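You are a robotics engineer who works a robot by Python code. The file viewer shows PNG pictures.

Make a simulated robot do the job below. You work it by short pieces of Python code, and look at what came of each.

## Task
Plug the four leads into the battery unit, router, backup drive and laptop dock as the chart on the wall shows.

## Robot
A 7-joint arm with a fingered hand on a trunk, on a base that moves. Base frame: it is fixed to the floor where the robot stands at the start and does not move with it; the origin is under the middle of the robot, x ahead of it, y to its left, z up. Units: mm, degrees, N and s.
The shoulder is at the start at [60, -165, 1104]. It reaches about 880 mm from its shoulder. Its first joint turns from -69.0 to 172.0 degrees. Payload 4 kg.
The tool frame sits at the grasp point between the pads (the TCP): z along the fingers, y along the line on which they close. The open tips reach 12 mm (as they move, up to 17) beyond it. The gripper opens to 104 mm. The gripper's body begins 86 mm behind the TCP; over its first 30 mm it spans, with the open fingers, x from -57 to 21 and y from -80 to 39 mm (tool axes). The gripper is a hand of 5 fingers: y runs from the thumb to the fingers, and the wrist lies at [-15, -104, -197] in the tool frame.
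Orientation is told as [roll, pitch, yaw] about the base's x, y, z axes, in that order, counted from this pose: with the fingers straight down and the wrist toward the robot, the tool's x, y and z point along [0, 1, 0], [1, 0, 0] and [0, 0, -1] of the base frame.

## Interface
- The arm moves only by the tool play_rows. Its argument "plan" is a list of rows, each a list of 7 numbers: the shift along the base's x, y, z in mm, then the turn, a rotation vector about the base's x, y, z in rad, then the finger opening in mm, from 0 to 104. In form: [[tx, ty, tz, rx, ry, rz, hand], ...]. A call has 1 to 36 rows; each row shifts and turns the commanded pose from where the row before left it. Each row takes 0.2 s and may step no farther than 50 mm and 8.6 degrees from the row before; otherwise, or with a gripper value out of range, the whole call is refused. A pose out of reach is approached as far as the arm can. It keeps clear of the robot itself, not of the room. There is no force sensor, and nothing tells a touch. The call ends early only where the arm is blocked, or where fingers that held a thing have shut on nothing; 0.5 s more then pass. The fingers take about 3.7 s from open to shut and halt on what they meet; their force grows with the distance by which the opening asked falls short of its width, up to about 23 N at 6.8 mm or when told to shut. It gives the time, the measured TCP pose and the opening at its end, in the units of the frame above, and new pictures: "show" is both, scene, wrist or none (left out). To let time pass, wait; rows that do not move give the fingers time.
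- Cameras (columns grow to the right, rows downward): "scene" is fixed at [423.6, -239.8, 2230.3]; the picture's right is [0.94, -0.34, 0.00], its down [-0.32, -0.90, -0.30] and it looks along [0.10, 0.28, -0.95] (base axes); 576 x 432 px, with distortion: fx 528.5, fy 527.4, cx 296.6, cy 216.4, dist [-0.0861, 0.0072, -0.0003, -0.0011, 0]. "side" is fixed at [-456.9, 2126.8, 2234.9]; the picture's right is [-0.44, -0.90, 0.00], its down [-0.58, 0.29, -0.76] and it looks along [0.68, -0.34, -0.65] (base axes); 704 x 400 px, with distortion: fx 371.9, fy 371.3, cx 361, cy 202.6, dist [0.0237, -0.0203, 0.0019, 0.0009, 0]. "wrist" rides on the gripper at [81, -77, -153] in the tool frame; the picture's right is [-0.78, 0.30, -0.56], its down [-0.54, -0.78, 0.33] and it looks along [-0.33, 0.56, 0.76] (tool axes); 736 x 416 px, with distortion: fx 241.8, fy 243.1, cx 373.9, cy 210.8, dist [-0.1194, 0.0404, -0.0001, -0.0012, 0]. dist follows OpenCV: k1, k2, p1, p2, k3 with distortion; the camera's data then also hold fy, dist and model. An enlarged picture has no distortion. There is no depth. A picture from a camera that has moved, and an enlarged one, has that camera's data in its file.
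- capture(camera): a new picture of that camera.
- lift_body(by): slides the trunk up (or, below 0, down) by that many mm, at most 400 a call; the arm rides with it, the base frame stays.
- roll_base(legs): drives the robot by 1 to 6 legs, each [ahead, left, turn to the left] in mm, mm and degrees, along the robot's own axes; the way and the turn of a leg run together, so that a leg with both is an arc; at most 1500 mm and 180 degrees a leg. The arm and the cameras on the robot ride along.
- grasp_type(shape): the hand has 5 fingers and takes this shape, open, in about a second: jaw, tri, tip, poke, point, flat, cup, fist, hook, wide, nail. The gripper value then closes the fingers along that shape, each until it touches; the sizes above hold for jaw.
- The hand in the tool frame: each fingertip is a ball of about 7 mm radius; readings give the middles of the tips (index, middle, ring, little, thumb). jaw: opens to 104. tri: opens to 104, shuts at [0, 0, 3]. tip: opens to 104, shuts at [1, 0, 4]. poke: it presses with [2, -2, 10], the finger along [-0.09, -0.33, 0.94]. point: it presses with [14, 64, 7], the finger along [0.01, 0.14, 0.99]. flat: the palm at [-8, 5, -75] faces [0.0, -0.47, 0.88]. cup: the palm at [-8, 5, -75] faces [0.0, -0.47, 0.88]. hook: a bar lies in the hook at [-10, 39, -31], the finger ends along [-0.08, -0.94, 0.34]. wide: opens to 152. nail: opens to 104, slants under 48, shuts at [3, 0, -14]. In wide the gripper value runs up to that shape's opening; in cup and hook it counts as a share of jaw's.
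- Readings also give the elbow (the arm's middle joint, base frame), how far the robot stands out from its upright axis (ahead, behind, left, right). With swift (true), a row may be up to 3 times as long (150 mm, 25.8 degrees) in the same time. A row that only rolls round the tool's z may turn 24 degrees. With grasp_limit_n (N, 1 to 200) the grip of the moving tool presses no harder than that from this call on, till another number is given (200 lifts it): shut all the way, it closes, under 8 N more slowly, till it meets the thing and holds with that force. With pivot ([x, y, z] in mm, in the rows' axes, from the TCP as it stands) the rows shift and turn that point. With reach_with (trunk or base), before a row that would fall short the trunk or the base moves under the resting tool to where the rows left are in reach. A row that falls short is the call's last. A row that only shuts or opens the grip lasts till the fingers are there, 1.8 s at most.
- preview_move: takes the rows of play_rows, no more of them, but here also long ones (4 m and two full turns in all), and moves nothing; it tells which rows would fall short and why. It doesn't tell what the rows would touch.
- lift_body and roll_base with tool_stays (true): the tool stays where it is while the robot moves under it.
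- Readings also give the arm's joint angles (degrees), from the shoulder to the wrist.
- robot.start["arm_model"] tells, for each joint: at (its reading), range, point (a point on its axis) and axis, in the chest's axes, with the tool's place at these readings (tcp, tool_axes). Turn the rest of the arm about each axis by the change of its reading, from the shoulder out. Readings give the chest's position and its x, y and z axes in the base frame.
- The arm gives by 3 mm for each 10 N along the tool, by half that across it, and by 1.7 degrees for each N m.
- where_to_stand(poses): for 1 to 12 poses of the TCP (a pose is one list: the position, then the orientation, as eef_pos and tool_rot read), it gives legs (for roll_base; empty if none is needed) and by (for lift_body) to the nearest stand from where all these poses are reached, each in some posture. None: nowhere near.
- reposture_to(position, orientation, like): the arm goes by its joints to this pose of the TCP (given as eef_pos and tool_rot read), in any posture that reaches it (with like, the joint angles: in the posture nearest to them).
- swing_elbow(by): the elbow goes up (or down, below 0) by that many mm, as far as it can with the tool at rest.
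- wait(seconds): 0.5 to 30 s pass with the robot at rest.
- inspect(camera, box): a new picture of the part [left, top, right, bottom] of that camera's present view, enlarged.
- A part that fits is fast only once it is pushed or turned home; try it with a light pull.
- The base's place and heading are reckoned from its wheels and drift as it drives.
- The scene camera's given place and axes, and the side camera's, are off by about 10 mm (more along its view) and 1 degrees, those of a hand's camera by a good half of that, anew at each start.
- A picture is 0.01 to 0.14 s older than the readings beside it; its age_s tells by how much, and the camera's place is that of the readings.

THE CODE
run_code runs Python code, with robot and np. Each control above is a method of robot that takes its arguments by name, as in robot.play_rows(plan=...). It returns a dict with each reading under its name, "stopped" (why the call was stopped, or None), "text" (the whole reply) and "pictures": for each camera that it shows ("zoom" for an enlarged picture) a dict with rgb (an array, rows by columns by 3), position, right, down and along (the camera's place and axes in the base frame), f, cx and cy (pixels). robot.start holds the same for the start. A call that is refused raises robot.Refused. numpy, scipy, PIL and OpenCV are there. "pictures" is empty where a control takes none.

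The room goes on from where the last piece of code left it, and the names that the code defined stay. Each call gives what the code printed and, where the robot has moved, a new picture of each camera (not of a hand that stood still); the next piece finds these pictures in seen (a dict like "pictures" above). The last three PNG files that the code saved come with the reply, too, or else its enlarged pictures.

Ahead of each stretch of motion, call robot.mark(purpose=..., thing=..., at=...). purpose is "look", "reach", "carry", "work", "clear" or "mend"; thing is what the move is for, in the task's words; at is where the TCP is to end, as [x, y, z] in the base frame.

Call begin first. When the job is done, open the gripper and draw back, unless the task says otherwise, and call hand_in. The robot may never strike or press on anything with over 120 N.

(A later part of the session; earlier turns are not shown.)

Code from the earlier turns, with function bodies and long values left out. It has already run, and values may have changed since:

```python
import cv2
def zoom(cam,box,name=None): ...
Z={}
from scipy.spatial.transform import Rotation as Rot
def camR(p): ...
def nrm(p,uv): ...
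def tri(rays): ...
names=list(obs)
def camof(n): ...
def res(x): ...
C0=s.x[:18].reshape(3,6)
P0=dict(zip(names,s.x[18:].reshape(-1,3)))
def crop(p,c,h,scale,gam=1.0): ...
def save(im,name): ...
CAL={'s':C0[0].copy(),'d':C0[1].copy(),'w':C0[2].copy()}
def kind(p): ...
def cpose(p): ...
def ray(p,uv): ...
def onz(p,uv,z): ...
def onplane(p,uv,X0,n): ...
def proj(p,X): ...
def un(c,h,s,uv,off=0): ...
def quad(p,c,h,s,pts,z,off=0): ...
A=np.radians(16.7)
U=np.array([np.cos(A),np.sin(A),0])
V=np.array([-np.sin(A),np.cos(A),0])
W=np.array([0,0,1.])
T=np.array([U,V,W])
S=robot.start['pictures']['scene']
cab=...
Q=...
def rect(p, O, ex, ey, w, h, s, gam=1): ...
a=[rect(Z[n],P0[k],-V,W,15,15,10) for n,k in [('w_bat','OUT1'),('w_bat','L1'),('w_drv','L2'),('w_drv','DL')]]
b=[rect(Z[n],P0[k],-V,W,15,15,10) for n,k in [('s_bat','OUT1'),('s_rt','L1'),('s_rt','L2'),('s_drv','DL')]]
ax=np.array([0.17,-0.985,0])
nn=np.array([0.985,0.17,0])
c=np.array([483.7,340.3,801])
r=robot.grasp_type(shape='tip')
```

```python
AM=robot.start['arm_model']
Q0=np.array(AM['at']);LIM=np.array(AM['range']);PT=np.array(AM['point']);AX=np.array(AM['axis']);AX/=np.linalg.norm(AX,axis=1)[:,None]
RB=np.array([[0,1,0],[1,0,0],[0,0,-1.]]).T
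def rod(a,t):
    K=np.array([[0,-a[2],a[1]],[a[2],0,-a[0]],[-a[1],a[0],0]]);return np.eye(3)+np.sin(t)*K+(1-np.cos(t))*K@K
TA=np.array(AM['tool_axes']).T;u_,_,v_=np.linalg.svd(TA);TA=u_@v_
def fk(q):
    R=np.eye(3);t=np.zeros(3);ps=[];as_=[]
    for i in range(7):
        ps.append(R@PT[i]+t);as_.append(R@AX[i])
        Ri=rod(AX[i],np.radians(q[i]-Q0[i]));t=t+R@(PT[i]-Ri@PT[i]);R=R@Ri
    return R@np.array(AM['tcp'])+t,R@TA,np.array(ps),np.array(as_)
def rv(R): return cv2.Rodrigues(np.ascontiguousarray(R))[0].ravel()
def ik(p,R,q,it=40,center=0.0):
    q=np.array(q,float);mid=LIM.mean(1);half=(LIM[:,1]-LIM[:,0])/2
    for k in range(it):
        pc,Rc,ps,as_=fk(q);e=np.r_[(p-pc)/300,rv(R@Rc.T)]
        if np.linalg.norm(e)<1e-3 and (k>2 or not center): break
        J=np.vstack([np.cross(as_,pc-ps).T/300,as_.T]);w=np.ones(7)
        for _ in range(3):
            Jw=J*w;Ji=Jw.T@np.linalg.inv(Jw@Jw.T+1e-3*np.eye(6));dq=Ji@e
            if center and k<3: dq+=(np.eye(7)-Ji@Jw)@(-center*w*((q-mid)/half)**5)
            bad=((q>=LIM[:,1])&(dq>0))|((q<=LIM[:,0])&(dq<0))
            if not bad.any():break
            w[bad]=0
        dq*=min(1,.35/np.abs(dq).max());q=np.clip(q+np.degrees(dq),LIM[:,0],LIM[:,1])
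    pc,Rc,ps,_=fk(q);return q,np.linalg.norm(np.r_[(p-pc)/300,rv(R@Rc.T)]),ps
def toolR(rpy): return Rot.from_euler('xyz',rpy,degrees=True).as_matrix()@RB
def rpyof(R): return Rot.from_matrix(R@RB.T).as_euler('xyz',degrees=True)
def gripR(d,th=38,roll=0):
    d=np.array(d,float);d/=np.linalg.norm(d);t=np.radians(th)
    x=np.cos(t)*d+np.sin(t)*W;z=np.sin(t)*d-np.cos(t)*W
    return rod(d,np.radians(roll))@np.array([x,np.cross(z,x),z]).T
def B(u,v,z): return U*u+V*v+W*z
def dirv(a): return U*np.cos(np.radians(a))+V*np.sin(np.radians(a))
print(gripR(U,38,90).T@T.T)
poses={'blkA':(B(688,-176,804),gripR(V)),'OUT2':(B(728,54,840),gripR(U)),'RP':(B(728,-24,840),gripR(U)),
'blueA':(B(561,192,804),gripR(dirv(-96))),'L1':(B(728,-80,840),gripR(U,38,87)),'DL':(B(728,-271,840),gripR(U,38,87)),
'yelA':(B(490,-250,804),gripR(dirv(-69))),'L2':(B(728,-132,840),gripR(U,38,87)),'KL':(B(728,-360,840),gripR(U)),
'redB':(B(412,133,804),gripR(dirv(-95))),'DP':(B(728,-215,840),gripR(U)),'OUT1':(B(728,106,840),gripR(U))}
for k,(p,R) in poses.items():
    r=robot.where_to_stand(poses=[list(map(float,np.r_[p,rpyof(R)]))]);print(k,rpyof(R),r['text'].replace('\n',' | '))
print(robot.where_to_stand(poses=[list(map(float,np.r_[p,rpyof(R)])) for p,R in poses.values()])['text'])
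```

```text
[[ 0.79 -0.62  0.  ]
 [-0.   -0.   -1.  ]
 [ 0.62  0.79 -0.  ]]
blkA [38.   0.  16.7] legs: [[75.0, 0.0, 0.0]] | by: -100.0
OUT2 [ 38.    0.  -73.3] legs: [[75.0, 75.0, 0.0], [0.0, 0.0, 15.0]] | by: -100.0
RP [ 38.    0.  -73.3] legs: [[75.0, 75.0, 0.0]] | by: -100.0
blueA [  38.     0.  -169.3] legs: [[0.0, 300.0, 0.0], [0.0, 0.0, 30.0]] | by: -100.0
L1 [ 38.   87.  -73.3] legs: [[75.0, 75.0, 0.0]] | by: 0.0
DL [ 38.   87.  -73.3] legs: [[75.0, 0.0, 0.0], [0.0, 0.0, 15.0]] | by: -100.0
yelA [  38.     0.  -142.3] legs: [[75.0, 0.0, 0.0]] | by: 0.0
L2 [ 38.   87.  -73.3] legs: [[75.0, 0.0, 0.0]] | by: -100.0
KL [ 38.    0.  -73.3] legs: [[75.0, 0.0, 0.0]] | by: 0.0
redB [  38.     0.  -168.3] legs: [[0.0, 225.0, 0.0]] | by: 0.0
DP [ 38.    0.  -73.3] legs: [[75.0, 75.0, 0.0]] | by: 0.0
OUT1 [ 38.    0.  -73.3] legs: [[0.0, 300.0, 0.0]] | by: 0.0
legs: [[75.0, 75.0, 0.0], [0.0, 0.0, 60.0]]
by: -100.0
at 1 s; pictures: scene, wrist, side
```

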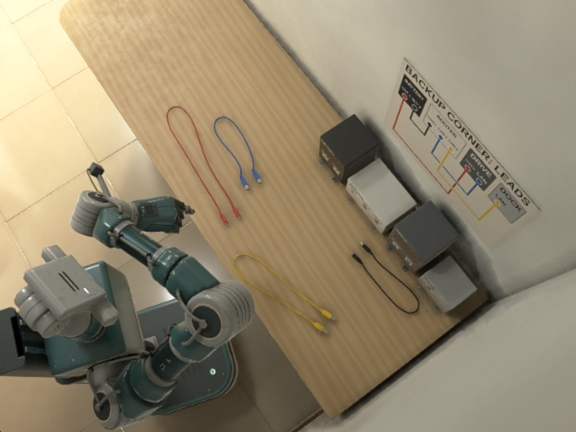

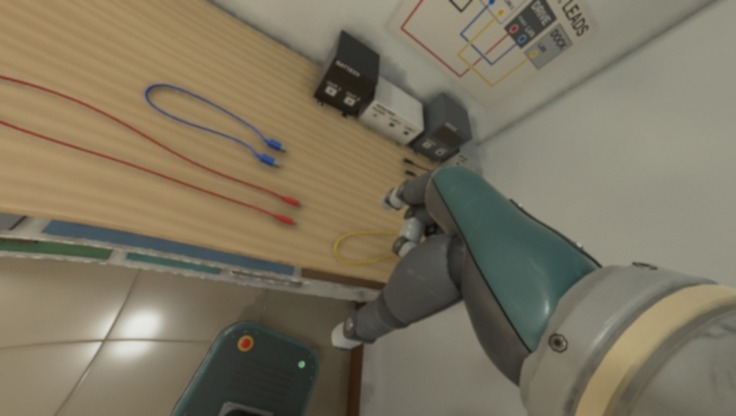

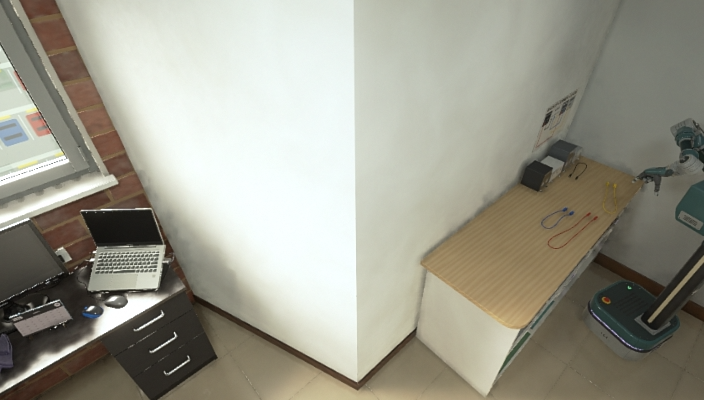

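```python
import time
Wp=robot.start['pictures']['wrist']
for uv in [(0,252),(150,272),(300,294),(360,303)]: print('cab foot',T@onz(Wp,uv,0), T@onz(Wp,uv,100))
for uv in [(0,214),(150,238),(300,268)]: print('top edge',T@onz(Wp,uv,794))
for a,b in [((213,372),(302,364))]: 
    X,e=tri([ray(S,a),ray(Wp,b)]);print('led',X,e)
for uv in [(175,410),(215,340),(228,325),(245,321),(270,327),(300,340),(315,353),(319,372),(312,410)]: print(onz(Wp,uv,X[2]-20))
def interp(p0,R0,p1,R1,n):
    w=rv(R1@R0.T);return [(p0+(p1-p0)*s,cv2.Rodrigues(w*s)[0]@R0) for s in np.linspace(0,1,n+1)[1:]]
seq=['blkA','OUT2','blkA','RP','blueA','L1','blueA','DL','yelA','L2','yelA','KL','redB','DP','redB','OUT1']
def simstand(bu,bv,hd,cz,seq=seq,verbose=False):
    C=B(bu,bv,cz);Rc=rod(W,np.radians(hd));q=Q0.copy();p,R,_,_=fk(q);out=[]
    for k in seq:
        p1=Rc.T@(poses[k][0]-C);R1=Rc.T@poses[k][1];em=0
        for pp,RR in interp(p,R,p1,R1,6):
            q,e,ps=ik(pp,RR,q,12,.3);em=max(em,e)
        p,R=p1,R1;m=np.minimum(q-LIM[:,0],LIM[:,1]-q).min()
        out.append((em,m))
        if verbose: print(k,round(em,3),q.round(),(T@(Rc@ps[3]+C)).round())
    return np.array(out)
t0=time.time();resl=[]
for bu,hd in [(85,17),(60,35),(50,55)]:
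    for bv in [0,100,200,300]:
        for cz in [1030,1103,1180]:
            o=simstand(bu,bv,hd,cz);print(bu,bv,hd,cz,round(o[:,0].max(),3),round(o[:,1].min()),[seq[i] for i in np.where(o[:,0]>.01)[0]])
print(time.time()-t0)
```

```text
cab foot [375.98 791.85   0.  ] [365.35 744.87 100.  ]
cab foot [356.95 455.64   0.  ] [347.85 435.8  100.  ]
cab foot [ 361.45 -163.21   -0.  ] [ 351.99 -133.11  100.  ]
cab foot [ 355.19 -512.11    0.  ] [ 346.24 -453.85  100.  ]
top edge [332.18 438.5  794.  ]
top edge [331.17 315.   794.  ]
top edge [331.83  83.85 794.  ]
led [ 124.02 -112.65  232.08] [np.float64(1.2777796796246255), np.float64(1.2777796796246113)]
[-97.49 199.23 212.08]
[ 96.37 205.03 212.08]
[152.47 192.34 212.08]
[185.15 147.07 212.08]
[199.35  54.8  212.08]
[197.41 -75.08 212.08]
[ 173.67 -154.7   212.08]
[ 115.28 -200.22  212.08]
[ -10.97 -227.63  212.08]
85 0 17 1030 1.655 0 ['blueA', 'L1', 'blueA', 'DL', 'yelA', 'L2', 'yelA', 'KL', 'redB', 'DP', 'redB', 'OUT1']
85 0 17 1103 1.151 0 ['blueA', 'L1', 'blueA', 'DL', 'yelA', 'L2', 'yelA', 'redB', 'DP', 'redB', 'OUT1']
85 0 17 1180 1.08 0 ['blueA', 'L1', 'blueA', 'DL', 'redB', 'DP', 'redB', 'OUT1']
85 100 17 1030 1.876 0 ['blueA', 'L1', 'blueA', 'DL', 'yelA', 'L2', 'yelA', 'KL', 'redB', 'DP', 'redB', 'OUT1']
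85 100 17 1103 0.959 0 ['blueA', 'L1', 'blueA', 'DL', 'redB', 'DP', 'redB', 'OUT1']
85 100 17 1180 2.136 0 ['OUT2', 'blkA', 'RP', 'blueA', 'L1', 'blueA', 'DL', 'yelA', 'L2', 'yelA', 'KL', 'redB', 'DP', 'redB', 'OUT1']
85 200 17 1030 2.114 0 ['blueA', 'L1', 'blueA', 'DL', 'yelA', 'L2', 'yelA', 'KL', 'redB', 'DP', 'redB', 'OUT1']
85 200 17 1103 0.68 0 ['blueA', 'L1', 'blueA', 'DL', 'redB', 'DP', 'redB', 'OUT1']
85 200 17 1180 2.048 0 ['blkA', 'OUT2', 'blkA', 'RP', 'blueA', 'L1', 'blueA', 'DL', 'yelA', 'L2', 'yelA', 'KL', 'redB', 'DP', 'redB', 'OUT1']
85 300 17 1030 1.44 0 ['blkA', 'blueA', 'L1', 'blueA', 'DL', 'yelA', 'L2', 'yelA', 'KL', 'redB', 'DP', 'redB', 'OUT1']
85 300 17 1103 0.517 0 ['blkA', 'blueA', 'L1', 'blueA', 'DL', 'redB', 'DP', 'redB', 'OUT1']
85 300 17 1180 0.79 0 ['blkA', 'OUT2', 'blkA', 'RP', 'blueA', 'L1', 'blueA', 'DL', 'yelA', 'L2', 'yelA', 'KL', 'redB', 'DP', 'redB', 'OUT1']
60 0 35 1030 1.1 0 ['blkA', 'blueA', 'L1', 'blueA', 'DL', 'yelA', 'L2', 'yelA', 'KL', 'redB', 'DP', 'redB', 'OUT1']
60 0 35 1103 1.023 0 ['blkA', 'blueA', 'L1', 'blueA', 'DL', 'yelA', 'redB', 'DP', 'redB', 'OUT1']
60 0 35 1180 0.933 0 ['blkA', 'blueA', 'L1', 'blueA', 'DL', 'redB', 'DP', 'redB', 'OUT1']
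60 100 35 1030 1.252 0 ['blkA', 'blueA', 'L1', 'blueA', 'DL', 'yelA', 'L2', 'yelA', 'KL', 'redB', 'DP', 'redB', 'OUT1']
60 100 35 1103 0.841 0 ['blkA', 'blueA', 'L1', 'blueA', 'DL', 'redB', 'DP', 'redB', 'OUT1']
60 100 35 1180 0.72 0 ['blkA', 'OUT2', 'blkA', 'RP', 'blueA', 'L1', 'blueA', 'DL', 'redB', 'DP', 'redB', 'OUT1']
60 200 35 1030 1.337 0 ['blkA', 'blueA', 'L1', 'blueA', 'DL', 'yelA', 'L2', 'yelA', 'KL', 'redB', 'DP', 'redB', 'OUT1']
60 200 35 1103 1.241 0 ['blkA', 'blueA', 'L1', 'blueA', 'DL', 'yelA', 'L2', 'yelA', 'KL', 'redB', 'DP', 'redB', 'OUT1']
60 200 35 1180 0.825 0 ['blkA', 'OUT2', 'blkA', 'RP', 'blueA', 'L1', 'blueA', 'DL', 'yelA', 'L2', 'yelA', 'KL', 'redB', 'DP', 'redB', 'OUT1']
60 300 35 1030 1.12 0 ['blkA', 'blueA', 'L1', 'blueA', 'DL', 'yelA', 'L2', 'yelA', 'KL', 'redB', 'DP', 'redB', 'OUT1']
60 300 35 1103 0.397 0 ['blkA', 'blkA', 'blueA', 'L1', 'blueA', 'DL', 'redB', 'DP', 'redB', 'OUT1']
60 300 35 1180 1.32 0 ['blkA', 'OUT2', 'blkA', 'RP', 'blueA', 'L1', 'blueA', 'DL', 'yelA', 'L2', 'yelA', 'KL', 'redB', 'DP', 'redB', 'OUT1']
50 0 55 1030 1.392 0 ['blkA', 'OUT2', 'RP', 'blueA', 'L1', 'blueA', 'DL', 'yelA', 'L2', 'yelA', 'KL', 'redB', 'DP', 'redB', 'OUT1']
50 0 55 1103 0.774 0 ['blkA', 'OUT2', 'blueA', 'L1', 'blueA', 'DL', 'redB', 'DP', 'redB', 'OUT1']
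50 0 55 1180 1.237 0 ['blkA', 'OUT2', 'blkA', 'RP', 'blueA', 'L1', 'blueA', 'DL', 'yelA', 'L2', 'yelA', 'KL', 'redB', 'DP', 'redB', 'OUT1']
50 100 55 1030 1.319 0 ['blkA', 'blueA', 'L1', 'blueA', 'DL', 'yelA', 'L2', 'yelA', 'KL', 'redB', 'DP', 'redB', 'OUT1']
50 100 55 1103 1.248 0 ['blkA', 'blueA', 'L1', 'blueA', 'DL', 'yelA', 'L2', 'yelA', 'KL', 'redB', 'DP', 'redB', 'OUT1']
50 100 55 1180 1.064 0 ['blkA', 'OUT2', 'blkA', 'RP', 'blueA', 'L1', 'blueA', 'DL', 'yelA', 'L2', 'yelA', 'KL', 'redB', 'DP', 'redB', 'OUT1']
50 200 55 1030 1.348 0 ['blkA', 'blueA', 'L1', 'blueA', 'DL', 'yelA', 'L2', 'yelA', 'KL', 'redB', 'DP', 'redB', 'OUT1']
50 200 55 1103 1.125 0 ['blkA', 'blueA', 'blueA', 'DL', 'yelA', 'L2', 'yelA', 'KL', 'redB', 'DP', 'redB', 'OUT1']
50 200 55 1180 1.205 0 ['blkA', 'OUT2', 'blkA', 'RP', 'blueA', 'L1', 'blueA', 'DL', 'yelA', 'yelA', 'redB', 'DP', 'redB', 'OUT1']
50 300 55 1030 0.847 0 ['blkA', 'blueA', 'L1', 'blueA', 'DL', 'yelA', 'L2', 'yelA', 'KL', 'redB', 'DP', 'redB', 'OUT1']
50 300 55 1103 1.542 0 ['blkA', 'blueA', 'L1', 'blueA', 'DL', 'yelA', 'L2', 'yelA', 'KL', 'redB', 'DP', 'redB', 'OUT1']
50 300 55 1180 1.706 0 ['blkA', 'OUT2', 'blkA', 'RP', 'blueA', 'L1', 'blueA', 'DL', 'yelA', 'redB', 'DP', 'redB', 'OUT1']
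5.8104088306427
at 1 s; pictures: none, as the robot has not moved
```

```python
simstand(85,250,17,1103,verbose=True)
rng=np.random.default_rng(0)
def allsol(p,R,st,n=60):
    bu,bv,hd,cz=st;C=B(bu,bv,cz);Rc=rod(W,np.radians(hd));out=[]
    for i in range(n):
        q,e,ps=ik(Rc.T@(p-C),Rc.T@R,rng.uniform(LIM[:,0],LIM[:,1]),50)
        if e<3e-3: out.append((q,T@(Rc@ps[3]+C),np.minimum(q-LIM[:,0],LIM[:,1]-q).min()))
    return out
for k in ['blkA','OUT2','blueA','L1','DL','yelA','KL','redB']:
    o=allsol(*poses[k],(85,250,17,1103),100);print(k,len(o))
    for sg in (1,-1):
        oo=sorted([x for x in o if x[0][5]*sg>0],key=lambda x:x[1][2])
        for x in oo[::max(1,len(oo)//5)]: print('   ',x[0].round(),x[1].round(),round(x[2]))
```

```text
blkA 0.025 [ 68.  66. -85.  52. 146. -51. -28.] [ 292. -216. 1045.]
OUT2 0.001 [  62.   36.  -71.   96.   17. -105.  150.] [401. -97. 974.]
blkA 0.0 [ 52.  63. -55.  52. 126. -56. -21.] [ 284. -210. 1009.]
RP 0.0 [  50.   42.  -54.   97.   10. -100.  138.] [ 355. -128.  942.]
blueA 0.784 [  74.  -14.   85.    2. -114. -115.  172.] [ 465.  152. 1012.]
L1 0.6 [ 70.  33.  26.   2.  37. -86.  78.] [ 415. -107. 1027.]
blueA 0.784 [  74.  -14.   90.    2. -119. -115.  172.] [ 465.  151. 1011.]
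DL 0.559 [ 69.  47.  25.   2.  40. -89.  72.] [ 365. -166. 1039.]
yelA 0.562 [  69.   22.  -27.    2.  -16. -103.  161.] [ 448.  -33. 1004.]
L2 0.592 [ 70.  37.  28.   2.  36. -87.  76.] [ 401. -126. 1031.]
yelA 0.592 [  69.   22.  -23.    2.  -20. -103.  161.] [ 448.  -34. 1005.]
KL 0.527 [ 77.  37.  -5.   2.  -4. -39.  75.] [ 416. -115. 1059.]
redB 1.023 [  66.   -8.   93.    2. -121. -115.  172.] [453. 115. 962.]
DP 0.784 [ 79.  23. -56.   2.  26. -53.  98.] [ 461.  -28. 1055.]
redB 1.023 [  65.   -8.   91.    2. -119. -115.  172.] [453. 116. 963.]
OUT1 0.814 [ 76. -17.   6.   2. -62. -83. 136.] [ 464.  187. 1047.]
blkA 47
    [  41.   32.   28.   52. -127.   90.  158.] [ 343. -103.  901.] 14
    [  52.   21.   56.   52. -161.  100.  145.] [399. -48. 922.] 3
    [ 76.  16.  99.  52. 146.  96. 121.] [ 456.  -24. 1020.] 18
    [ 70.  66. -88.  52. -32.  50. 151.] [ 293. -216. 1049.] 21
    [ 88.  20. 121.  52. 120.  87. 112.] [ 458.  -45. 1081.] 26
    [ 99.  30. 147.  52.  91.  72. 108.] [ 434.  -91. 1131.] 0
    [ 43.  30.  33.  52.  47. -93. -24.] [354. -91. 901.] 22
    [ 47.  25.  45.  52.  33. -97. -29.] [377. -68. 907.] 18
    [ 37.  52. -14.  52.  95. -70. -16.] [ 291. -179.  946.] 45
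    [ 49.  62. -49.  52. 122. -58. -20.] [ 283. -208. 1001.] 42
    [  82.   65. -110.   52.  163.  -48.  -36.] [ 303. -214. 1074.] 1
    [ 98.  29. 146.  52. -88. -73. -72.] [ 435.  -89. 1130.] 1
code11:26: RuntimeWarning: divide by zero encountered in scalar divide
  dq*=min(1,.35/np.abs(dq).max());q=np.clip(q+np.degrees(dq),LIM[:,0],LIM[:,1])
OUT2 46
    [ 29. -10.  -2.  96. 132.  88. -87.] [322. 147. 819.] 13
    [ 29. -23.  10.  96. 122.  78. -95.] [316. 215. 839.] 0
    [ 37.  18. -33.  96. 163. 106. -60.] [356. -11. 855.] 1
    [  66.   37.  -76.   96. -159.  104.  -26.] [ 406. -101.  990.] 5
    [  92.   35. -113.   96. -137.   92.   -7.] [ 435.  -92. 1106.] 23
    [ 102.   30. -127.   96. -128.   85.   -0.] [ 443.  -70. 1153.] 20
    [ 31.   3. -15.  96. -35. -98. 104.] [334.  71. 821.] 17
    [ 29. -18.   5.  96. -54. -82.  88.] [317. 190. 829.] 5
    [ 29. -21.   8.  96. -57. -79.  86.] [316. 205. 835.] 2
    [ 29. -22.  10.  96. -57. -78.  85.] [316. 211. 837.] 1
    [  40.   22.  -37.   96.  -12. -107.  124.] [362. -27. 867.] 8
    [  91.   35. -111.   96.   42.  -93.  172.] [ 433.  -94. 1099.] 0
blueA 21
    [  86.    2. -116.   56.  -61.  115.   72.] [ 483.   92. 1074.] 0
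    [  86.    2. -116.   56.  -61.  115.   72.] [ 483.   92. 1074.] 0
    [  86.    2. -116.   56.  -61.  115.   72.] [ 483.   92. 1074.] 0
    [  86.    2. -116.   56.  -61.  115.   72.] [ 483.   92. 1074.] 0
    [  91.   -0. -126.   56.  -53.  111.   69.] [ 484.  105. 1096.] 4
    [  97.   -7. -144.   56.  -37.  103.   61.] [ 479.  140. 1131.] 3
    [  86.    2. -116.   56.  119. -115. -108.] [ 483.   92. 1074.] 0
    [  86.    2. -116.   56.  119. -115. -108.] [ 483.   92. 1074.] 0
    [  86.    2. -116.   56.  119. -115. -108.] [ 483.   92. 1074.] 0
    [  86.    2. -116.   56.  119. -115. -108.] [ 483.   92. 1074.] 0
    [  87.    2. -117.   56.  120. -114. -109.] [ 484.   93. 1077.] 1
    [  88.    1. -120.   56.  122. -113. -109.] [ 484.   97. 1084.] 2
    [  90.    1. -123.   56.  125. -112. -110.] [ 484.  101. 1090.] 3
    [  91.   -0. -126.   56.  128. -110. -112.] [ 484.  106. 1098.] 5
    [  94.   -3. -133.   56.  133. -108. -114.] [ 483.  117. 1111.] 7
L1 49
    [  40.   15.   38.   69. -142.  105.  -79.] [366. -13. 864.] 10
    [ 30.  46.  -8.  69. -92.  75. -64.] [ 284. -156.  907.] 40
    [ 41.  60. -39.  69. -68.  59. -67.] [ 276. -202.  976.] 56
    [ 67.  67. -83.  69. -42.  47. -77.] [ 288. -218. 1045.] 64
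    [ 101.   61. -138.   69.   -2.   40. -100.] [ 323. -204. 1121.] 9
    [ 105.   18.  147.   69.   91.   74. -138.] [ 458.  -29. 1169.] 0
    [  37.   19.   32.   69.   46. -101.  104.] [351. -34. 860.] 14
    [ 30.  45.  -7.  69.  87. -75. 116.] [ 284. -154.  906.] 40
    [ 85.   2. 111.  70. -51. -99.  51.] [ 481.   56. 1068.] 16
    [ 93.   6. 124.  69. -65. -91.  46.] [ 481.   34. 1110.] 23
    [105.  18. 146.  69. -88. -74.  42.] [ 459.  -27. 1168.] 1
    [105.  18. 147.  69. -89. -74.  42.] [ 458.  -29. 1169.] 0
DL 0
yelA 74
    [ 21.   9.  22.  99. 122. 114. -60.] [281.  25. 797.] 1
    [ 22.   6.  25.  99. 119. 111. -62.] [289.  42. 798.] 4
    [  76.   70.  -99.   99. -123.  114.   23.] [ 276. -227. 1068.] 1
    [  92.   68. -120.   99. -117.  109.   26.] [ 289. -223. 1099.] 6
    [106.  -8. 139.  99. -13.  31.  -9.] [ 473.  124. 1181.] 8
    [-58. 147.  -1.  99. -82.  68.  33.] [ 396. -101. 1236.] 0
    [  20.   10.   21.   99.  -56. -115.  120.] [279.  18. 797.] 0
    [ 29.  -4.  36.  99. -73. -99. 112.] [321. 101. 812.] 16
    [  74.   70.  -96.   99.   56. -115. -158.] [ 274. -227. 1063.] 0
    [  89.  -21.  116.   99. -143.  -36.  133.] [ 468.  191. 1091.] 2
    [ 111.   60. -146.   99.   74.  -98. -149.] [ 318. -204. 1150.] 1
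KL 64
    [  42.   23.   33.   65.  164.   61. -118.] [365. -56. 886.] 0
    [  43.   21.   36.   65.  162.   61. -120.] [372. -47. 887.] 2
    [  36.   53.  -15.   65. -163.   61.  -81.] [ 286. -181.  946.] 1
    [ 99.  13. 127.  65. 116.  16. 169.] [ 470.   -4. 1141.] 3
    [106.  20. 142.  65. 130.   7. 139.] [ 452.  -41. 1177.] 5
    [ 38.  29.  23.  65.  -8. -63.  71.] [341. -87. 886.] 52
    [ 35.  44.   1.  65.   7. -63.  88.] [ 301. -149.  913.] 52
    [ 73.   5.  86.  65. -49. -40.  22.] [ 467.   38. 1006.] 28
    [  98.   65. -126.   65.   48.  -42.  136.] [ 303. -216. 1113.] 21
    [100.  14. 131.  65. -63. -14. -15.] [ 467.  -11. 1150.] 16
    [108.  23. 147.  65. -22.  -4. -75.] [ 443.  -55. 1186.] 0
redB 23
    [ 75.  26. -98. 102. -70. 115. 101.] [ 447.  -46. 1018.] 0
    [ 76.  26. -99. 102. -69. 114. 101.] [ 448.  -45. 1023.] 1
    [  92.   21. -120.  102.  -58.   99.   93.] [ 469.  -17. 1107.] 16
    [  94.   20. -122.  102.  -57.   97.   92.] [ 470.  -12. 1116.] 18
    [  97.   18. -126.  102.  -55.   94.   90.] [ 472.   -2. 1131.] 21
    [ 105.   11. -137.  102.  -47.   86.   83.] [ 473.   35. 1175.] 10
    [  75.   26.  -98.  102.  110. -115.  -79.] [ 447.  -46. 1018.] 0
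    [  75.   26.  -98.  102.  110. -115.  -79.] [ 447.  -46. 1018.] 0
    [  75.   26.  -98.  102.  110. -115.  -79.] [ 447.  -46. 1019.] 0
    [  85.   24. -111.  102.  116. -106.  -83.] [ 461.  -34. 1068.] 9
    [  88.   23. -114.  102.  118. -103.  -84.] [ 464.  -28. 1083.] 12
    [ 100.   15. -131.  102.  129.  -91.  -93.] [ 473.   13. 1151.] 16
at 1 s; pictures: none, as the robot has not moved
```

```python
import warnings;warnings.simplefilter('ignore')
from scipy.optimize import minimize
def bestq(p,R,st,q0):
    bu,bv,hd,cz=st;C=B(bu,bv,cz);Rc=rod(W,np.radians(hd));pl=Rc.T@(p-C);Rl=Rc.T@R
    q=np.array(q0,float)
    for i in range(8): q,e,ps=ik(pl,Rl,q,15,.25)
    return q,e,np.minimum(q-LIM[:,0],LIM[:,1]-q).min(),T@(Rc@ps[3]+C)
seed={'blkA':[70,66,-88,52,-32,50,151],'OUT2':[92,35,-113,96,-137,92,-7],'blueA':[91,0,-126,56,-53,111,69],'L1':[67,67,-83,69,-42,47,-77],'yelA':[92,68,-120,99,-117,109,26],'KL':[98,65,-126,65,-132,42,-44],'redB':[97,18,-126,102,-55,94,90]}
for k in ['RP','DP','OUT1']: seed[k]=seed['OUT2']
for k in ['L2','DL']: seed[k]=seed['L1']
out=[]
for bu,hd in [(85,0),(95,17),(75,30),(60,45)]:
    for bv in [100,150,200,250,300]:
        for cz in [980,1040,1103,1160]:
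            ms={}
            for k in poses:
                q,e,m,el=bestq(*poses[k],(bu,bv,hd,cz),seed[k]);ms[k]=m if e<.004 else -e*100
            out.append((min(ms.values()),(bu,bv,hd,cz),{k:round(v) for k,v in ms.items()}))
out.sort(key=lambda x:-x[0])
for o in out[:14]: print(round(o[0],1),o[1],o[2])
```

```text
7.0 (60, 150, 45, 1160) {'blkA': 53, 'OUT2': 19, 'RP': 19, 'blueA': 7, 'L1': 54, 'DL': 37, 'yelA': 13, 'L2': 54, 'KL': 18, 'redB': 20, 'DP': 14, 'OUT1': 18}
6.2 (60, 200, 45, 1103) {'blkA': 44, 'OUT2': 17, 'RP': 19, 'blueA': 6, 'L1': 48, 'DL': 19, 'yelA': 13, 'L2': 48, 'KL': 26, 'redB': 16, 'DP': 18, 'OUT1': 15}
5.2 (60, 150, 45, 1103) {'blkA': 42, 'OUT2': 15, 'RP': 18, 'blueA': 5, 'L1': 48, 'DL': 46, 'yelA': 6, 'L2': 48, 'KL': 22, 'redB': 18, 'DP': 17, 'OUT1': 15}
4.0 (60, 100, 45, 1160) {'blkA': 51, 'OUT2': 18, 'RP': 20, 'blueA': 4, 'L1': 55, 'DL': 54, 'yelA': 8, 'L2': 54, 'KL': 16, 'redB': 21, 'DP': 14, 'OUT1': 18}
3.0 (60, 200, 45, 1040) {'blkA': 35, 'OUT2': 12, 'RP': 16, 'blueA': 3, 'L1': 43, 'DL': 30, 'yelA': 20, 'L2': 43, 'KL': 30, 'redB': 13, 'DP': 22, 'OUT1': 11}
2.3 (60, 150, 45, 1040) {'blkA': 34, 'OUT2': 11, 'RP': 13, 'blueA': 2, 'L1': 44, 'DL': 47, 'yelA': 23, 'L2': 42, 'KL': 26, 'redB': 15, 'DP': 21, 'OUT1': 12}
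1.9 (75, 150, 30, 1160) {'blkA': 28, 'OUT2': 22, 'RP': 24, 'blueA': 2, 'L1': 62, 'DL': 41, 'yelA': 6, 'L2': 69, 'KL': 15, 'redB': 19, 'DP': 13, 'OUT1': 21}
1.2 (95, 200, 17, 1160) {'blkA': 27, 'OUT2': 26, 'RP': 23, 'blueA': 1, 'L1': 70, 'DL': 8, 'yelA': 9, 'L2': 64, 'KL': 17, 'redB': 18, 'DP': 13, 'OUT1': 24}
1.0 (75, 200, 30, 1103) {'blkA': 21, 'OUT2': 20, 'RP': 23, 'blueA': 4, 'L1': 63, 'DL': 28, 'yelA': 1, 'L2': 64, 'KL': 22, 'redB': 18, 'DP': 16, 'OUT1': 19}
0.8 (95, 200, 17, 1103) {'blkA': 18, 'OUT2': 23, 'RP': 26, 'blueA': 1, 'L1': 64, 'DL': 30, 'yelA': 3, 'L2': 67, 'KL': 21, 'redB': 18, 'DP': 17, 'OUT1': 22}
0.5 (60, 100, 45, 1103) {'blkA': 39, 'OUT2': 15, 'RP': 16, 'blueA': 3, 'L1': 50, 'DL': 50, 'yelA': 1, 'L2': 48, 'KL': 20, 'redB': 19, 'DP': 17, 'OUT1': 15}
0.0 (95, 150, 17, 980) {'blkA': 0, 'OUT2': 20, 'RP': 20, 'blueA': 0, 'L1': 52, 'DL': 46, 'yelA': 0, 'L2': 58, 'KL': 27, 'redB': 14, 'DP': 28, 'OUT1': 19}
0.0 (95, 150, 17, 1040) {'blkA': 2, 'OUT2': 21, 'RP': 22, 'blueA': 0, 'L1': 54, 'DL': 50, 'yelA': 0, 'L2': 60, 'KL': 23, 'redB': 16, 'DP': 23, 'OUT1': 20}
0.0 (95, 150, 17, 1103) {'blkA': 13, 'OUT2': 22, 'RP': 24, 'blueA': 0, 'L1': 58, 'DL': 49, 'yelA': 4, 'L2': 64, 'KL': 18, 'redB': 17, 'DP': 18, 'OUT1': 21}
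at 1 s; pictures: none, as the robot has not moved
```

```python
poses['blueA']=(B(561,192,804),gripR(dirv(-96),35))
for k in ['L1','L2','DL']: poses[k]=(poses[k][0],gripR(U,35,87))
out=[]
for bu,hd in [(50,45),(45,55),(45,65),(50,75),(70,90)]:
    for bv in [60,100,140,180]:
        for cz in [1103,1150,1200]:
            ms={}
            for k in poses:
                q,e,m,el=bestq(*poses[k],(bu,bv,hd,cz),seed[k]);ms[k]=m if e<.004 else -e*100
            out.append((min(ms.values()),(bu,bv,hd,cz),{k:round(v) for k,v in ms.items()}))
out.sort(key=lambda x:-x[0])
for o in out[:12]: print(round(o[0],1),o[1],o[2])
st=out[0][1]
for k in poses:
    q,e,m,el=bestq(*poses[k],st,seed[k]);print(k,q.round(),el.round())
Z['d_base']=zoom('side',[480,220,704,400],'a.png')
Z['s_base']=zoom('scene',[0,220,300,432],'b.png')
```

```text
12.8 (45, 100, 65, 1200) {'blkA': 20, 'OUT2': 21, 'RP': 20, 'blueA': 13, 'L1': 29, 'DL': 26, 'yelA': 35, 'L2': 29, 'KL': 14, 'redB': 25, 'DP': 16, 'OUT1': 19}
12.3 (50, 100, 75, 1150) {'blkA': 13, 'OUT2': 18, 'RP': 25, 'blueA': 12, 'L1': 20, 'DL': 17, 'yelA': 33, 'L2': 17, 'KL': 18, 'redB': 24, 'DP': 19, 'OUT1': 14}
11.7 (50, 60, 75, 1150) {'blkA': 16, 'OUT2': 15, 'RP': 23, 'blueA': 12, 'L1': 21, 'DL': 14, 'yelA': 30, 'L2': 19, 'KL': 17, 'redB': 24, 'DP': 21, 'OUT1': 12}
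11.0 (45, 60, 65, 1200) {'blkA': 21, 'OUT2': 19, 'RP': 22, 'blueA': 11, 'L1': 27, 'DL': 34, 'yelA': 30, 'L2': 30, 'KL': 14, 'redB': 25, 'DP': 17, 'OUT1': 18}
10.4 (45, 100, 65, 1150) {'blkA': 25, 'OUT2': 15, 'RP': 22, 'blueA': 10, 'L1': 28, 'DL': 23, 'yelA': 31, 'L2': 25, 'KL': 19, 'redB': 22, 'DP': 19, 'OUT1': 14}
9.5 (45, 100, 55, 1200) {'blkA': 52, 'OUT2': 21, 'RP': 20, 'blueA': 9, 'L1': 41, 'DL': 34, 'yelA': 22, 'L2': 41, 'KL': 15, 'redB': 23, 'DP': 14, 'OUT1': 20}
9.4 (45, 140, 55, 1150) {'blkA': 46, 'OUT2': 18, 'RP': 19, 'blueA': 9, 'L1': 46, 'DL': 26, 'yelA': 22, 'L2': 47, 'KL': 21, 'redB': 20, 'DP': 17, 'OUT1': 16}
9.2 (45, 60, 65, 1150) {'blkA': 28, 'OUT2': 14, 'RP': 18, 'blueA': 9, 'L1': 29, 'DL': 11, 'yelA': 25, 'L2': 27, 'KL': 18, 'redB': 22, 'DP': 20, 'OUT1': 14}
8.3 (50, 100, 75, 1103) {'blkA': 19, 'OUT2': 14, 'RP': 26, 'blueA': 8, 'L1': 17, 'DL': 16, 'yelA': 25, 'L2': 16, 'KL': 14, 'redB': 20, 'DP': 22, 'OUT1': 8}
8.2 (50, 140, 45, 1200) {'blkA': 56, 'OUT2': 23, 'RP': 19, 'blueA': 8, 'L1': 61, 'DL': 14, 'yelA': 16, 'L2': 57, 'KL': 15, 'redB': 21, 'DP': 12, 'OUT1': 22}
8.1 (45, 100, 55, 1150) {'blkA': 44, 'OUT2': 17, 'RP': 20, 'blueA': 8, 'L1': 47, 'DL': 44, 'yelA': 17, 'L2': 46, 'KL': 19, 'redB': 21, 'DP': 17, 'OUT1': 16}
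7.8 (45, 140, 65, 1103) {'blkA': 30, 'OUT2': 13, 'RP': 23, 'blueA': 8, 'L1': 29, 'DL': 27, 'yelA': 30, 'L2': 29, 'KL': 24, 'redB': 17, 'DP': 22, 'OUT1': 10}
blkA [  46.  100. -127.   69.   64.   46.   92.] [ 434. -219. 1219.]
OUT2 [  71.   74. -105.   99. -140.   94.   10.] [ 517. -101. 1158.]
RP [  60.   85.  -97.  102. -144.   88.    7.] [ 487. -157. 1172.]
blueA [  73.   44. -108.   58.  -61.  102.   77.] [ 536.   70. 1121.]
L1 [  52.  101. -118.   79.   45.   37. -142.] [ 429. -223. 1222.]
DL [ -16.   80.  -91.   28.   69.   80. -131.] [ 440. -203. 1126.]
yelA [  32.  100.  -93.  105. -101.   80.   52.] [ 445. -207. 1232.]
L2 [  39.   99. -115.   71.   51.   48. -143.] [ 441. -213. 1221.]
KL [  59.  108. -119.   81. -150.   38.    3.] [ 397. -246. 1238.]
redB [  67.   58. -104.   98.  -66.   90.  101.] [ 534.  -16. 1119.]
DP [  43.  103.  -96.   97. -148.   60.    8.] [ 431. -219. 1239.]
OUT1 [  77.   66. -110.   95. -135.   96.   13.] [ 533.  -54. 1157.]
at 1 s; pictures: a.png, b.png
```

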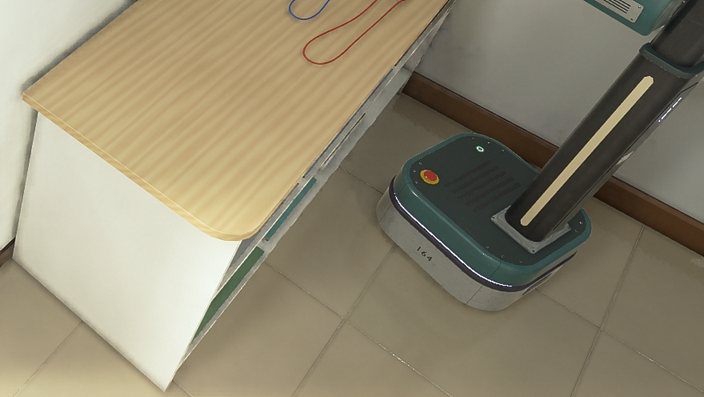

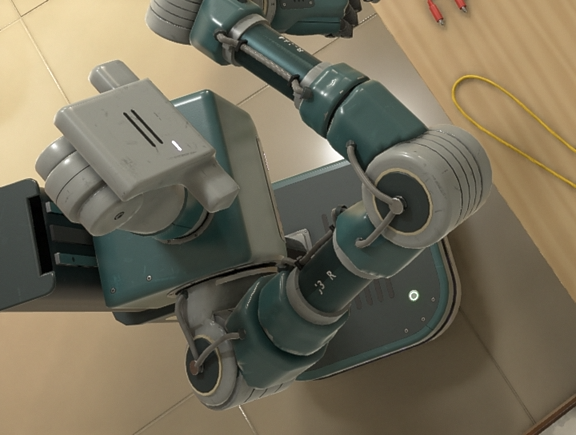

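```python
for uv in [(167,390),(400,92)]: print('foot',T@onz(Z['d_base'],uv,0))
for uv in [(262,228),(440,5)]: print('edge',T@onz(Z['d_base'],uv,790))
for uv in [(461,300),(455,330),(435,352),(400,363)]:
    X=onz(Z['s_base'],uv,150);print(X,np.linalg.norm(X[:2]))
def simstand(st,seq,verbose=True):
    bu,bv,hd,cz=st;C=B(bu,bv,cz);Rc=rod(W,np.radians(hd));q=bestq(*poses['blkA'],st,seed['blkA'])[0];p,R,_,_=fk(q);out=[]
    for k in seq:
        p1=Rc.T@(poses[k][0]-C);R1=Rc.T@poses[k][1];em=0;j6=999
        for pp,RR in interp(p,R,p1,R1,20):
            q,e,ps=ik(pp,RR,q,12,.1);em=max(em,e);j6=min(j6,q[5])
        p,R=p1,R1;m=np.minimum(q-LIM[:,0],LIM[:,1]-q).min()
        out.append((em,m))
        if verbose: print(k,round(em,3),round(m),round(j6),q.round(),(T@(Rc@ps[3]+C)).round())
    return np.array(out)
for st in [(30,110,55,1160),(30,130,50,1150)]:
    print(st);simstand(st,seq)
```

```text
foot [ 354.84 1016.6     0.  ]
foot [ 357.55 -471.29    0.  ]
edge [ 333.64 1020.75  790.  ]
edge [341.85  86.88 790.  ]
[ 202.11 -145.23  150.  ] 248.87978705301808
[ 173.56 -197.07  150.  ] 262.59768187118357
[ 123.13 -224.34  150.  ] 255.90845455880103
[  50.52 -221.59  150.  ] 227.27837838355424
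(30, 110, 55, 1160)
blkA 0.0 48 35 [ 20.  99. -83.  71.  43.  37. 105.] [ 380. -255. 1192.]
OUT2 0.609 0 3 [-59. 147. -28.  91. 164.   3. 110.] [ 492.   19. 1290.]
blkA 0.559 32 11 [-34. 104. -48.  71.  68.  47.  95.] [ 423. -214. 1211.]
RP 0.487 0 8 [-59. 147. -35.  93. 164.   8. 111.] [ 493.   18. 1288.]
blueA 0.997 0 -81 [-66. 147.  -5.  72. 164. -81. 172.] [ 503.   36. 1258.]
L1 0.913 2 -77 [ 104.  103. -138.   80.  162.  -31.   86.] [ 341. -281. 1131.]
blueA 0.997 0 -81 [-66. 147.  -5.  72. 164. -81. 172.] [ 503.   36. 1258.]
DL 0.897 0 -77 [ 152.  114. -147.   35.  128.  -74.   81.] [ 338. -259. 1041.]
yelA 0.302 0 -115 [ 148.  147. -142.  105.    2. -115.  172.] [ 194. -220.  916.]
L2 0.257 11 -115 [ 152.  129. -136.   72.  101.  -63.  109.] [ 284. -249.  976.]
yelA 0.302 0 -115 [ 148.  147. -142.  105.    2. -115.  172.] [ 194. -220.  916.]
KL 0.262 12 -115 [ 136.  122. -135.   81.   19.  -62.  126.] [ 278. -281. 1028.]
redB 1.407 0 -115 [ 170.  147. -147.   91.   28. -115.  172.] [ 274. -155.  882.]
DP 1.321 1 -115 [ 166.  137. -146.   97.   -3.  -84.  118.] [ 293. -196.  920.]
redB 1.407 0 -115 [ 170.  147. -147.   91.   28. -115.  172.] [ 274. -155.  882.]
OUT1 1.356 4 -115 [  48.   53.  -59.   91.   21. -111.  167.] [ 472.  -84. 1020.]
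(30, 130, 50, 1150)
blkA 0.0 51 34 [ 22.  96. -75.  69.  26.  35. 117.] [ 354. -261. 1169.]
OUT2 0.634 0 6 [-57. 147. -25.  92. 164.   7. 104.] [ 479.   -2. 1288.]
blkA 0.58 28 13 [-38. 105. -36.  69.  58.  44. 101.] [ 401. -221. 1198.]
RP 0.511 0 9 [-57. 147. -32.  93. 164.   9. 105.] [ 480.   -4. 1287.]
blueA 1.004 0 -81 [-66. 147.  -2.  73. 164. -79. 172.] [ 495.   16. 1248.]
L1 0.918 0 -76 [ 106.   97. -140.   78.  164.  -32.   85.] [ 338. -271. 1128.]
blueA 1.004 0 -79 [-66. 147.  -2.  73. 164. -79. 172.] [ 495.   16. 1248.]
DL 0.901 0 -76 [ 116.  101. -147.   49.  164.  -59.   76.] [ 318. -280. 1111.]
yelA 0.303 0 -115 [ 151.  145. -146.  105.    0. -115.  172.] [ 184. -210.  903.]
L2 0.259 2 -115 [ 158.  124. -145.   70.  104.  -63.  108.] [ 285. -245.  977.]
yelA 0.303 0 -115 [ 151.  145. -146.  105.    0. -115.  172.] [ 184. -210.  903.]
KL 0.264 15 -115 [ 109.  104. -132.   79.   32.  -53.  145.] [ 303. -287. 1115.]
redB 1.376 0 -115 [ 151.  147. -147.  118.   33. -115.  172.] [ 176. -204.  897.]
DP 1.286 9 -115 [ 106.   93. -133.   95.   31.  -71.  163.] [ 354. -261. 1135.]
redB 0.384 0 -115 [  65.  -23.   91.   76. -111. -115.  172.] [ 350.  280. 1016.]
OUT1 0.414 16 -115 [ 29.  -7.  21.  91. -61. -86. 104.] [303. 153. 865.]
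at 1 s; pictures: none, as the robot has not moved
```

```python
def simstand(st,seq,ez=1060,verbose=True,c=0.01):
    bu,bv,hd,cz=st;C=B(bu,bv,cz);Rc=rod(W,np.radians(hd))
    o=[x for x in allsol(*poses[seq[0]],st,80) if x[0][5]>0 and x[0][2]<0 and x[1][1]<-150]
    q=min(o,key=lambda x:abs(x[1][2]-ez))[0];p,R,_,_=fk(q);out=[]
    for k in seq:
        p1=Rc.T@(poses[k][0]-C);R1=Rc.T@poses[k][1];em=0;j6=999
        for pp,RR in interp(p,R,p1,R1,20):
            q,e,ps=ik(pp,RR,q,12,c);em=max(em,e);j6=min(j6,q[5])
        p,R=p1,R1;m=np.minimum(q-LIM[:,0],LIM[:,1]-q).min()
        out.append((em,m))
        if verbose: print(k,round(em,3),round(m),round(j6),q.round(),(T@(Rc@ps[3]+C)).round())
    return np.array(out)
for st in [(50,190,45,1103),(50,170,50,1080)]:
    print(st);simstand(st,seq)
r=robot.preview_move(plan=[[150,-100,-50,0.3,0,0,40]]);print(r)
```

```text
(50, 190, 45, 1103)
blkA 0.0 33 41 [  74.   99. -109.   66.   -8.   41.  139.] [ 312. -242. 1106.]
OUT2 0.0 3 -112 [  31.   53.  -32.  104.    8. -112.  145.] [ 416. -102.  930.]
blkA 0.0 33 -107 [  75.   99. -110.   66.   -8.   41.  139.] [ 311. -242. 1105.]
RP 0.0 13 -102 [  25.   68.  -31.  106.   19. -102.  151.] [ 391. -167.  986.]
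blueA 0.861 0 -115 [  73.   14. -147.    2.  131. -115.  172.] [490. 157. 993.]
L1 0.82 0 -115 [ 55.  60. -27.   2. 110. -90.  75.] [ 454. -110. 1017.]
blueA 0.841 0 -115 [  73.   12.   93.    2. -110. -115.  172.] [ 498.  141. 1004.]
DL 0.762 5 -115 [ 35.  70.  46.   7.  56. -93.  73.] [ 396. -179. 1026.]
yelA 0.281 0 -115 [ -43.   50.   42.  108.   21. -115.  172.] [ 191. -226.  939.]
L2 0.233 29 -115 [ -3.  50.  46.  68.  83. -86. 109.] [ 310. -163.  894.]
yelA 0.281 0 -115 [ -43.   50.   42.  108.   21. -115.  172.] [ 191. -226.  939.]
KL 0.234 23 -115 [-43.  69.  44.  77.  29. -59. 119.] [ 276. -242. 1012.]
redB 0.417 0 -115 [ 110.  -23.  143.  112. -142.  -69.  172.] [ 389.  324. 1197.]
DP 0.25 0 -68 [ 118.   25.  134.   97. -164.   17.   82.] [ 493.   64. 1235.]
redB 0.287 0 -69 [ 110.  -23.  143.  112. -142.  -69.  172.] [ 389.  324. 1197.]
OUT1 0.281 0 -69 [ 108.  -23.  135.  100. -164.  -10.  121.] [ 393.  323. 1190.]
(50, 170, 50, 1080)
blkA 0.0 18 42 [  94.  110. -116.   72.  -29.   42.  154.] [ 288. -262. 1065.]
OUT2 0.0 0 -115 [  34.   62.  -35.  107.   17. -115.  152.] [ 442. -121.  947.]
blkA 0.0 28 -110 [  75.  107. -107.   72.  -13.   39.  144.] [ 303. -257. 1096.]
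RP 0.0 12 -103 [  26.   77.  -34.  109.   28. -103.  158.] [ 413. -183. 1011.]
blueA 0.907 0 -115 [  75.   18. -147.    2.  132. -115.  172.] [501. 154. 977.]
L1 0.836 0 -115 [ 53.  65.  -5.   2.  91. -93.  76.] [ 465. -122. 1009.]
blueA 0.887 0 -115 [  74.   16.  100.    2. -117. -115.  172.] [508. 140. 988.]
DL 0.809 0 -115 [ 30.  76.  58.   2.  51. -94.  71.] [ 408. -191. 1027.]
yelA 0.705 0 -108 [  58.   52.   -4.    2.  -21. -108.  161.] [494. -56. 986.]
L2 0.735 0 -107 [ 49.  68.  61.   2.  28. -95.  74.] [ 442. -154. 1015.]
yelA 0.735 0 -108 [  58.   52.   13.    2.  -38. -108.  161.] [493. -59. 987.]
KL 0.684 0 -106 [ 67.  70.  36.   2. -28. -46.  69.] [ 454. -149. 1054.]
redB 1.175 0 -115 [  63.   20.  137.    2. -149. -115.  172.] [490. 109. 926.]
DP 1.331 0 -115 [  68.   21.  104.    2. -164. -115.  172.] [506. 102. 962.]
redB 1.245 0 -115 [  63.   20.  136.    2. -149. -115.  172.] [490. 109. 926.]
OUT1 1.114 0 -115 [  75.   -2.  107.    2. -164. -115.  172.] [465. 240. 986.]
{'stopped': None, 'text': 'every row is in reach\nfingertips at the last pose, as now bent (base frame): [[455.0, 93.0, 1034.0], [393.0, 70.0, 1074.0], [389.0, 52.0, 1077.0], [388.0, 39.0, 1079.0], [338.0, 92.0, 1034.0]]', 'every row is in reach': '', 'fingertips at the last pose, as now bent (base frame)': [[455.0, 93.0, 1034.0], [393.0, 70.0, 1074.0], [389.0, 52.0, 1077.0], [388.0, 39.0, 1079.0], [338.0, 92.0, 1034.0]], 'pictures': {}}
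at 1 s; pictures: scene, wrist, side
```

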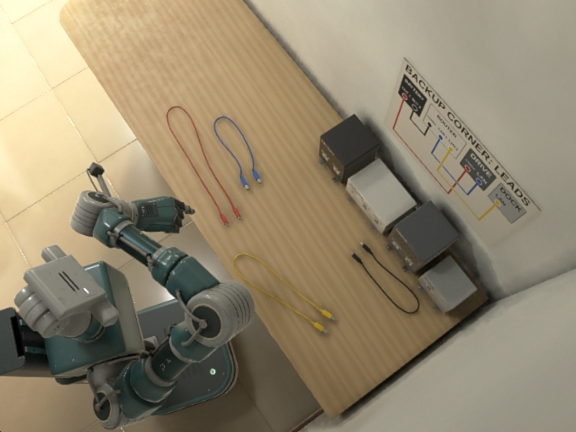

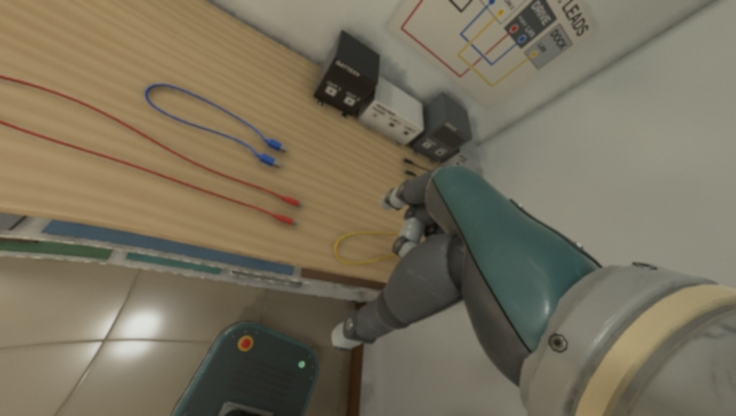

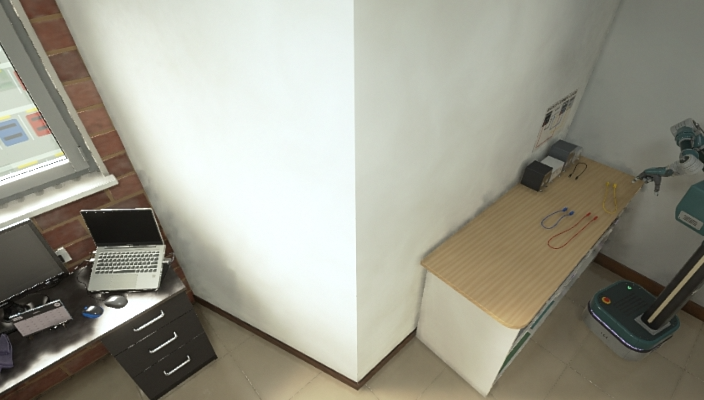

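```python
def interp2(p0,R0,p1,R1,n,dip=0):
    o=interp(p0,R0,p1,R1,n);return [(p,R@rod(np.array([0,1.,0]),-np.radians(dip)*np.sin(np.pi*(i+1)/n))) for i,(p,R) in enumerate(o)]
print(np.allclose(gripR(U,38)@rod(np.array([0,1.,0]),-np.radians(20)),gripR(U,18)))
def simstand(st,seq,ez=1100,verbose=True,c=0.01,dip=30):
    bu,bv,hd,cz=st;C=B(bu,bv,cz);Rc=rod(W,np.radians(hd))
    o=[x for x in allsol(*poses[seq[0]],st,80) if x[0][5]>0 and x[0][2]<0 and x[1][1]<-150]
    q=min(o,key=lambda x:abs(x[1][2]-ez))[0];p,R,_,_=fk(q);out=[];prev=seq[0]
    for k in seq:
        p1=Rc.T@(poses[k][0]-C);R1=Rc.T@poses[k][1];em=0;j6=999
        for pp,RR in interp2(p,R,p1,R1,20,dip if 'blkA' in (k,prev) else 0):
            q,e,ps=ik(pp,RR,q,12,c);em=max(em,e);j6=min(j6,q[5])
        p,R=p1,R1;m=np.minimum(q-LIM[:,0],LIM[:,1]-q).min();prev=k
        out.append((em,m))
        if verbose: print(k,round(em,3),round(m),round(j6),q.round(),(T@(Rc@ps[3]+C)).round())
    return np.array(out)
for st in [(50,180,45,1130),(50,150,50,1150)]:
    print(st);simstand(st,seq,1130)
```

```text
True
(50, 180, 45, 1130)
blkA 0.001 44 9 [ 43.  95. -89.  65.   9.  39. 128.] [ 334. -241. 1139.]
OUT2 0.191 0 -83 [-66. 121.  40. 100.  57. -83. 172.] [ 469. -106. 1192.]
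blkA 0.097 38 -81 [-28.  62.  36.  65. 112. -56. -14.] [ 275. -234.  991.]
RP 0.098 0 -82 [-66. 109.  39. 104.  45. -82. 172.] [ 433. -162. 1165.]
blueA 0.97 0 -90 [-66. 147.  -2.  73. 164. -80. 172.] [ 503.   26. 1228.]
L1 0.887 0 -77 [  89.   95. -122.   77.  164.  -38.   84.] [ 329. -243. 1120.]
blueA 0.97 0 -80 [-66. 147.  -2.  73. 164. -80. 172.] [ 503.   26. 1228.]
DL 0.87 0 -77 [ 116.   97. -147.   46.  164.  -64.   76.] [ 320. -246. 1100.]
yelA 0.267 0 -115 [ 145.  135. -144.  106.   12. -115.  172.] [ 190. -213.  930.]
L2 0.221 0 -115 [ 170.  127. -141.   67.   93.  -76.  107.] [ 295. -191.  934.]
yelA 0.267 0 -115 [ 145.  135. -144.  106.   12. -115.  172.] [ 190. -213.  930.]
KL 0.223 10 -115 [ 125.  106. -137.   77.   32.  -53.  132.] [ 286. -256. 1072.]
redB 1.309 0 -115 [ 146.  147. -147.  126.   30. -115.  172.] [ 146. -177.  890.]
DP 1.219 5 -115 [ 121.   97. -142.   96.   29.  -70.  154.] [ 327. -243. 1103.]
redB 0.445 0 -115 [  65.  -23.   92.   72. -114. -115.  172.] [382. 301. 996.]
OUT1 0.296 0 -67 [ 104.  -23.  134.   97. -164.  -10.  124.] [ 397.  316. 1196.]
(50, 150, 50, 1150)
blkA 0.0 27 3 [  74.  100. -120.   69.   10.   35.  125.] [ 339. -262. 1152.]
OUT2 0.234 0 -83 [-66. 117.  38.  99.  57. -83. 172.] [ 485. -117. 1204.]
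blkA 0.14 28 -81 [-38.  58.  42.  69. 113. -51. -14.] [ 273. -254. 1008.]
RP 0.139 0 -83 [-66. 104.  38. 104.  45. -83. 172.] [ 446. -178. 1174.]
blueA 0.977 0 -89 [-66. 147.  -4.  75. 164. -79. 172.] [ 515.   35. 1248.]
L1 0.893 0 -75 [  98.  100. -132.   80.  164.  -34.   83.] [ 338. -262. 1130.]
blueA 0.977 0 -79 [-66. 147.  -4.  75. 164. -79. 172.] [ 515.   35. 1248.]
DL 0.877 0 -75 [ 116.  103. -147.   47.  164.  -63.   74.] [ 329. -263. 1106.]
yelA 0.271 0 -115 [ 145.  145. -143.  108.    4. -115.  172.] [ 185. -205.  918.]
L2 0.227 1 -115 [ 169.  136. -130.   71.   84.  -80.  108.] [ 299. -182.  920.]
yelA 0.271 0 -115 [ 145.  145. -143.  108.    4. -115.  172.] [ 185. -205.  918.]
KL 0.232 11 -115 [ 136.  119. -136.   80.   22.  -59.  125.] [ 277. -263. 1032.]
redB 1.345 0 -115 [ 148.  147. -147.  119.   33. -115.  172.] [ 185. -191.  903.]
DP 1.253 6 -115 [ 119.  102. -141.   98.   26.  -72.  157.] [ 339. -259. 1110.]
redB 1.345 0 -115 [ 148.  147. -147.  119.   33. -115.  172.] [ 185. -191.  903.]
OUT1 1.288 4 -115 [  51.   55.  -65.   97.   23. -111.  168.] [ 477.  -86. 1023.]
at 1 s; pictures: none, as the robot has not moved
```

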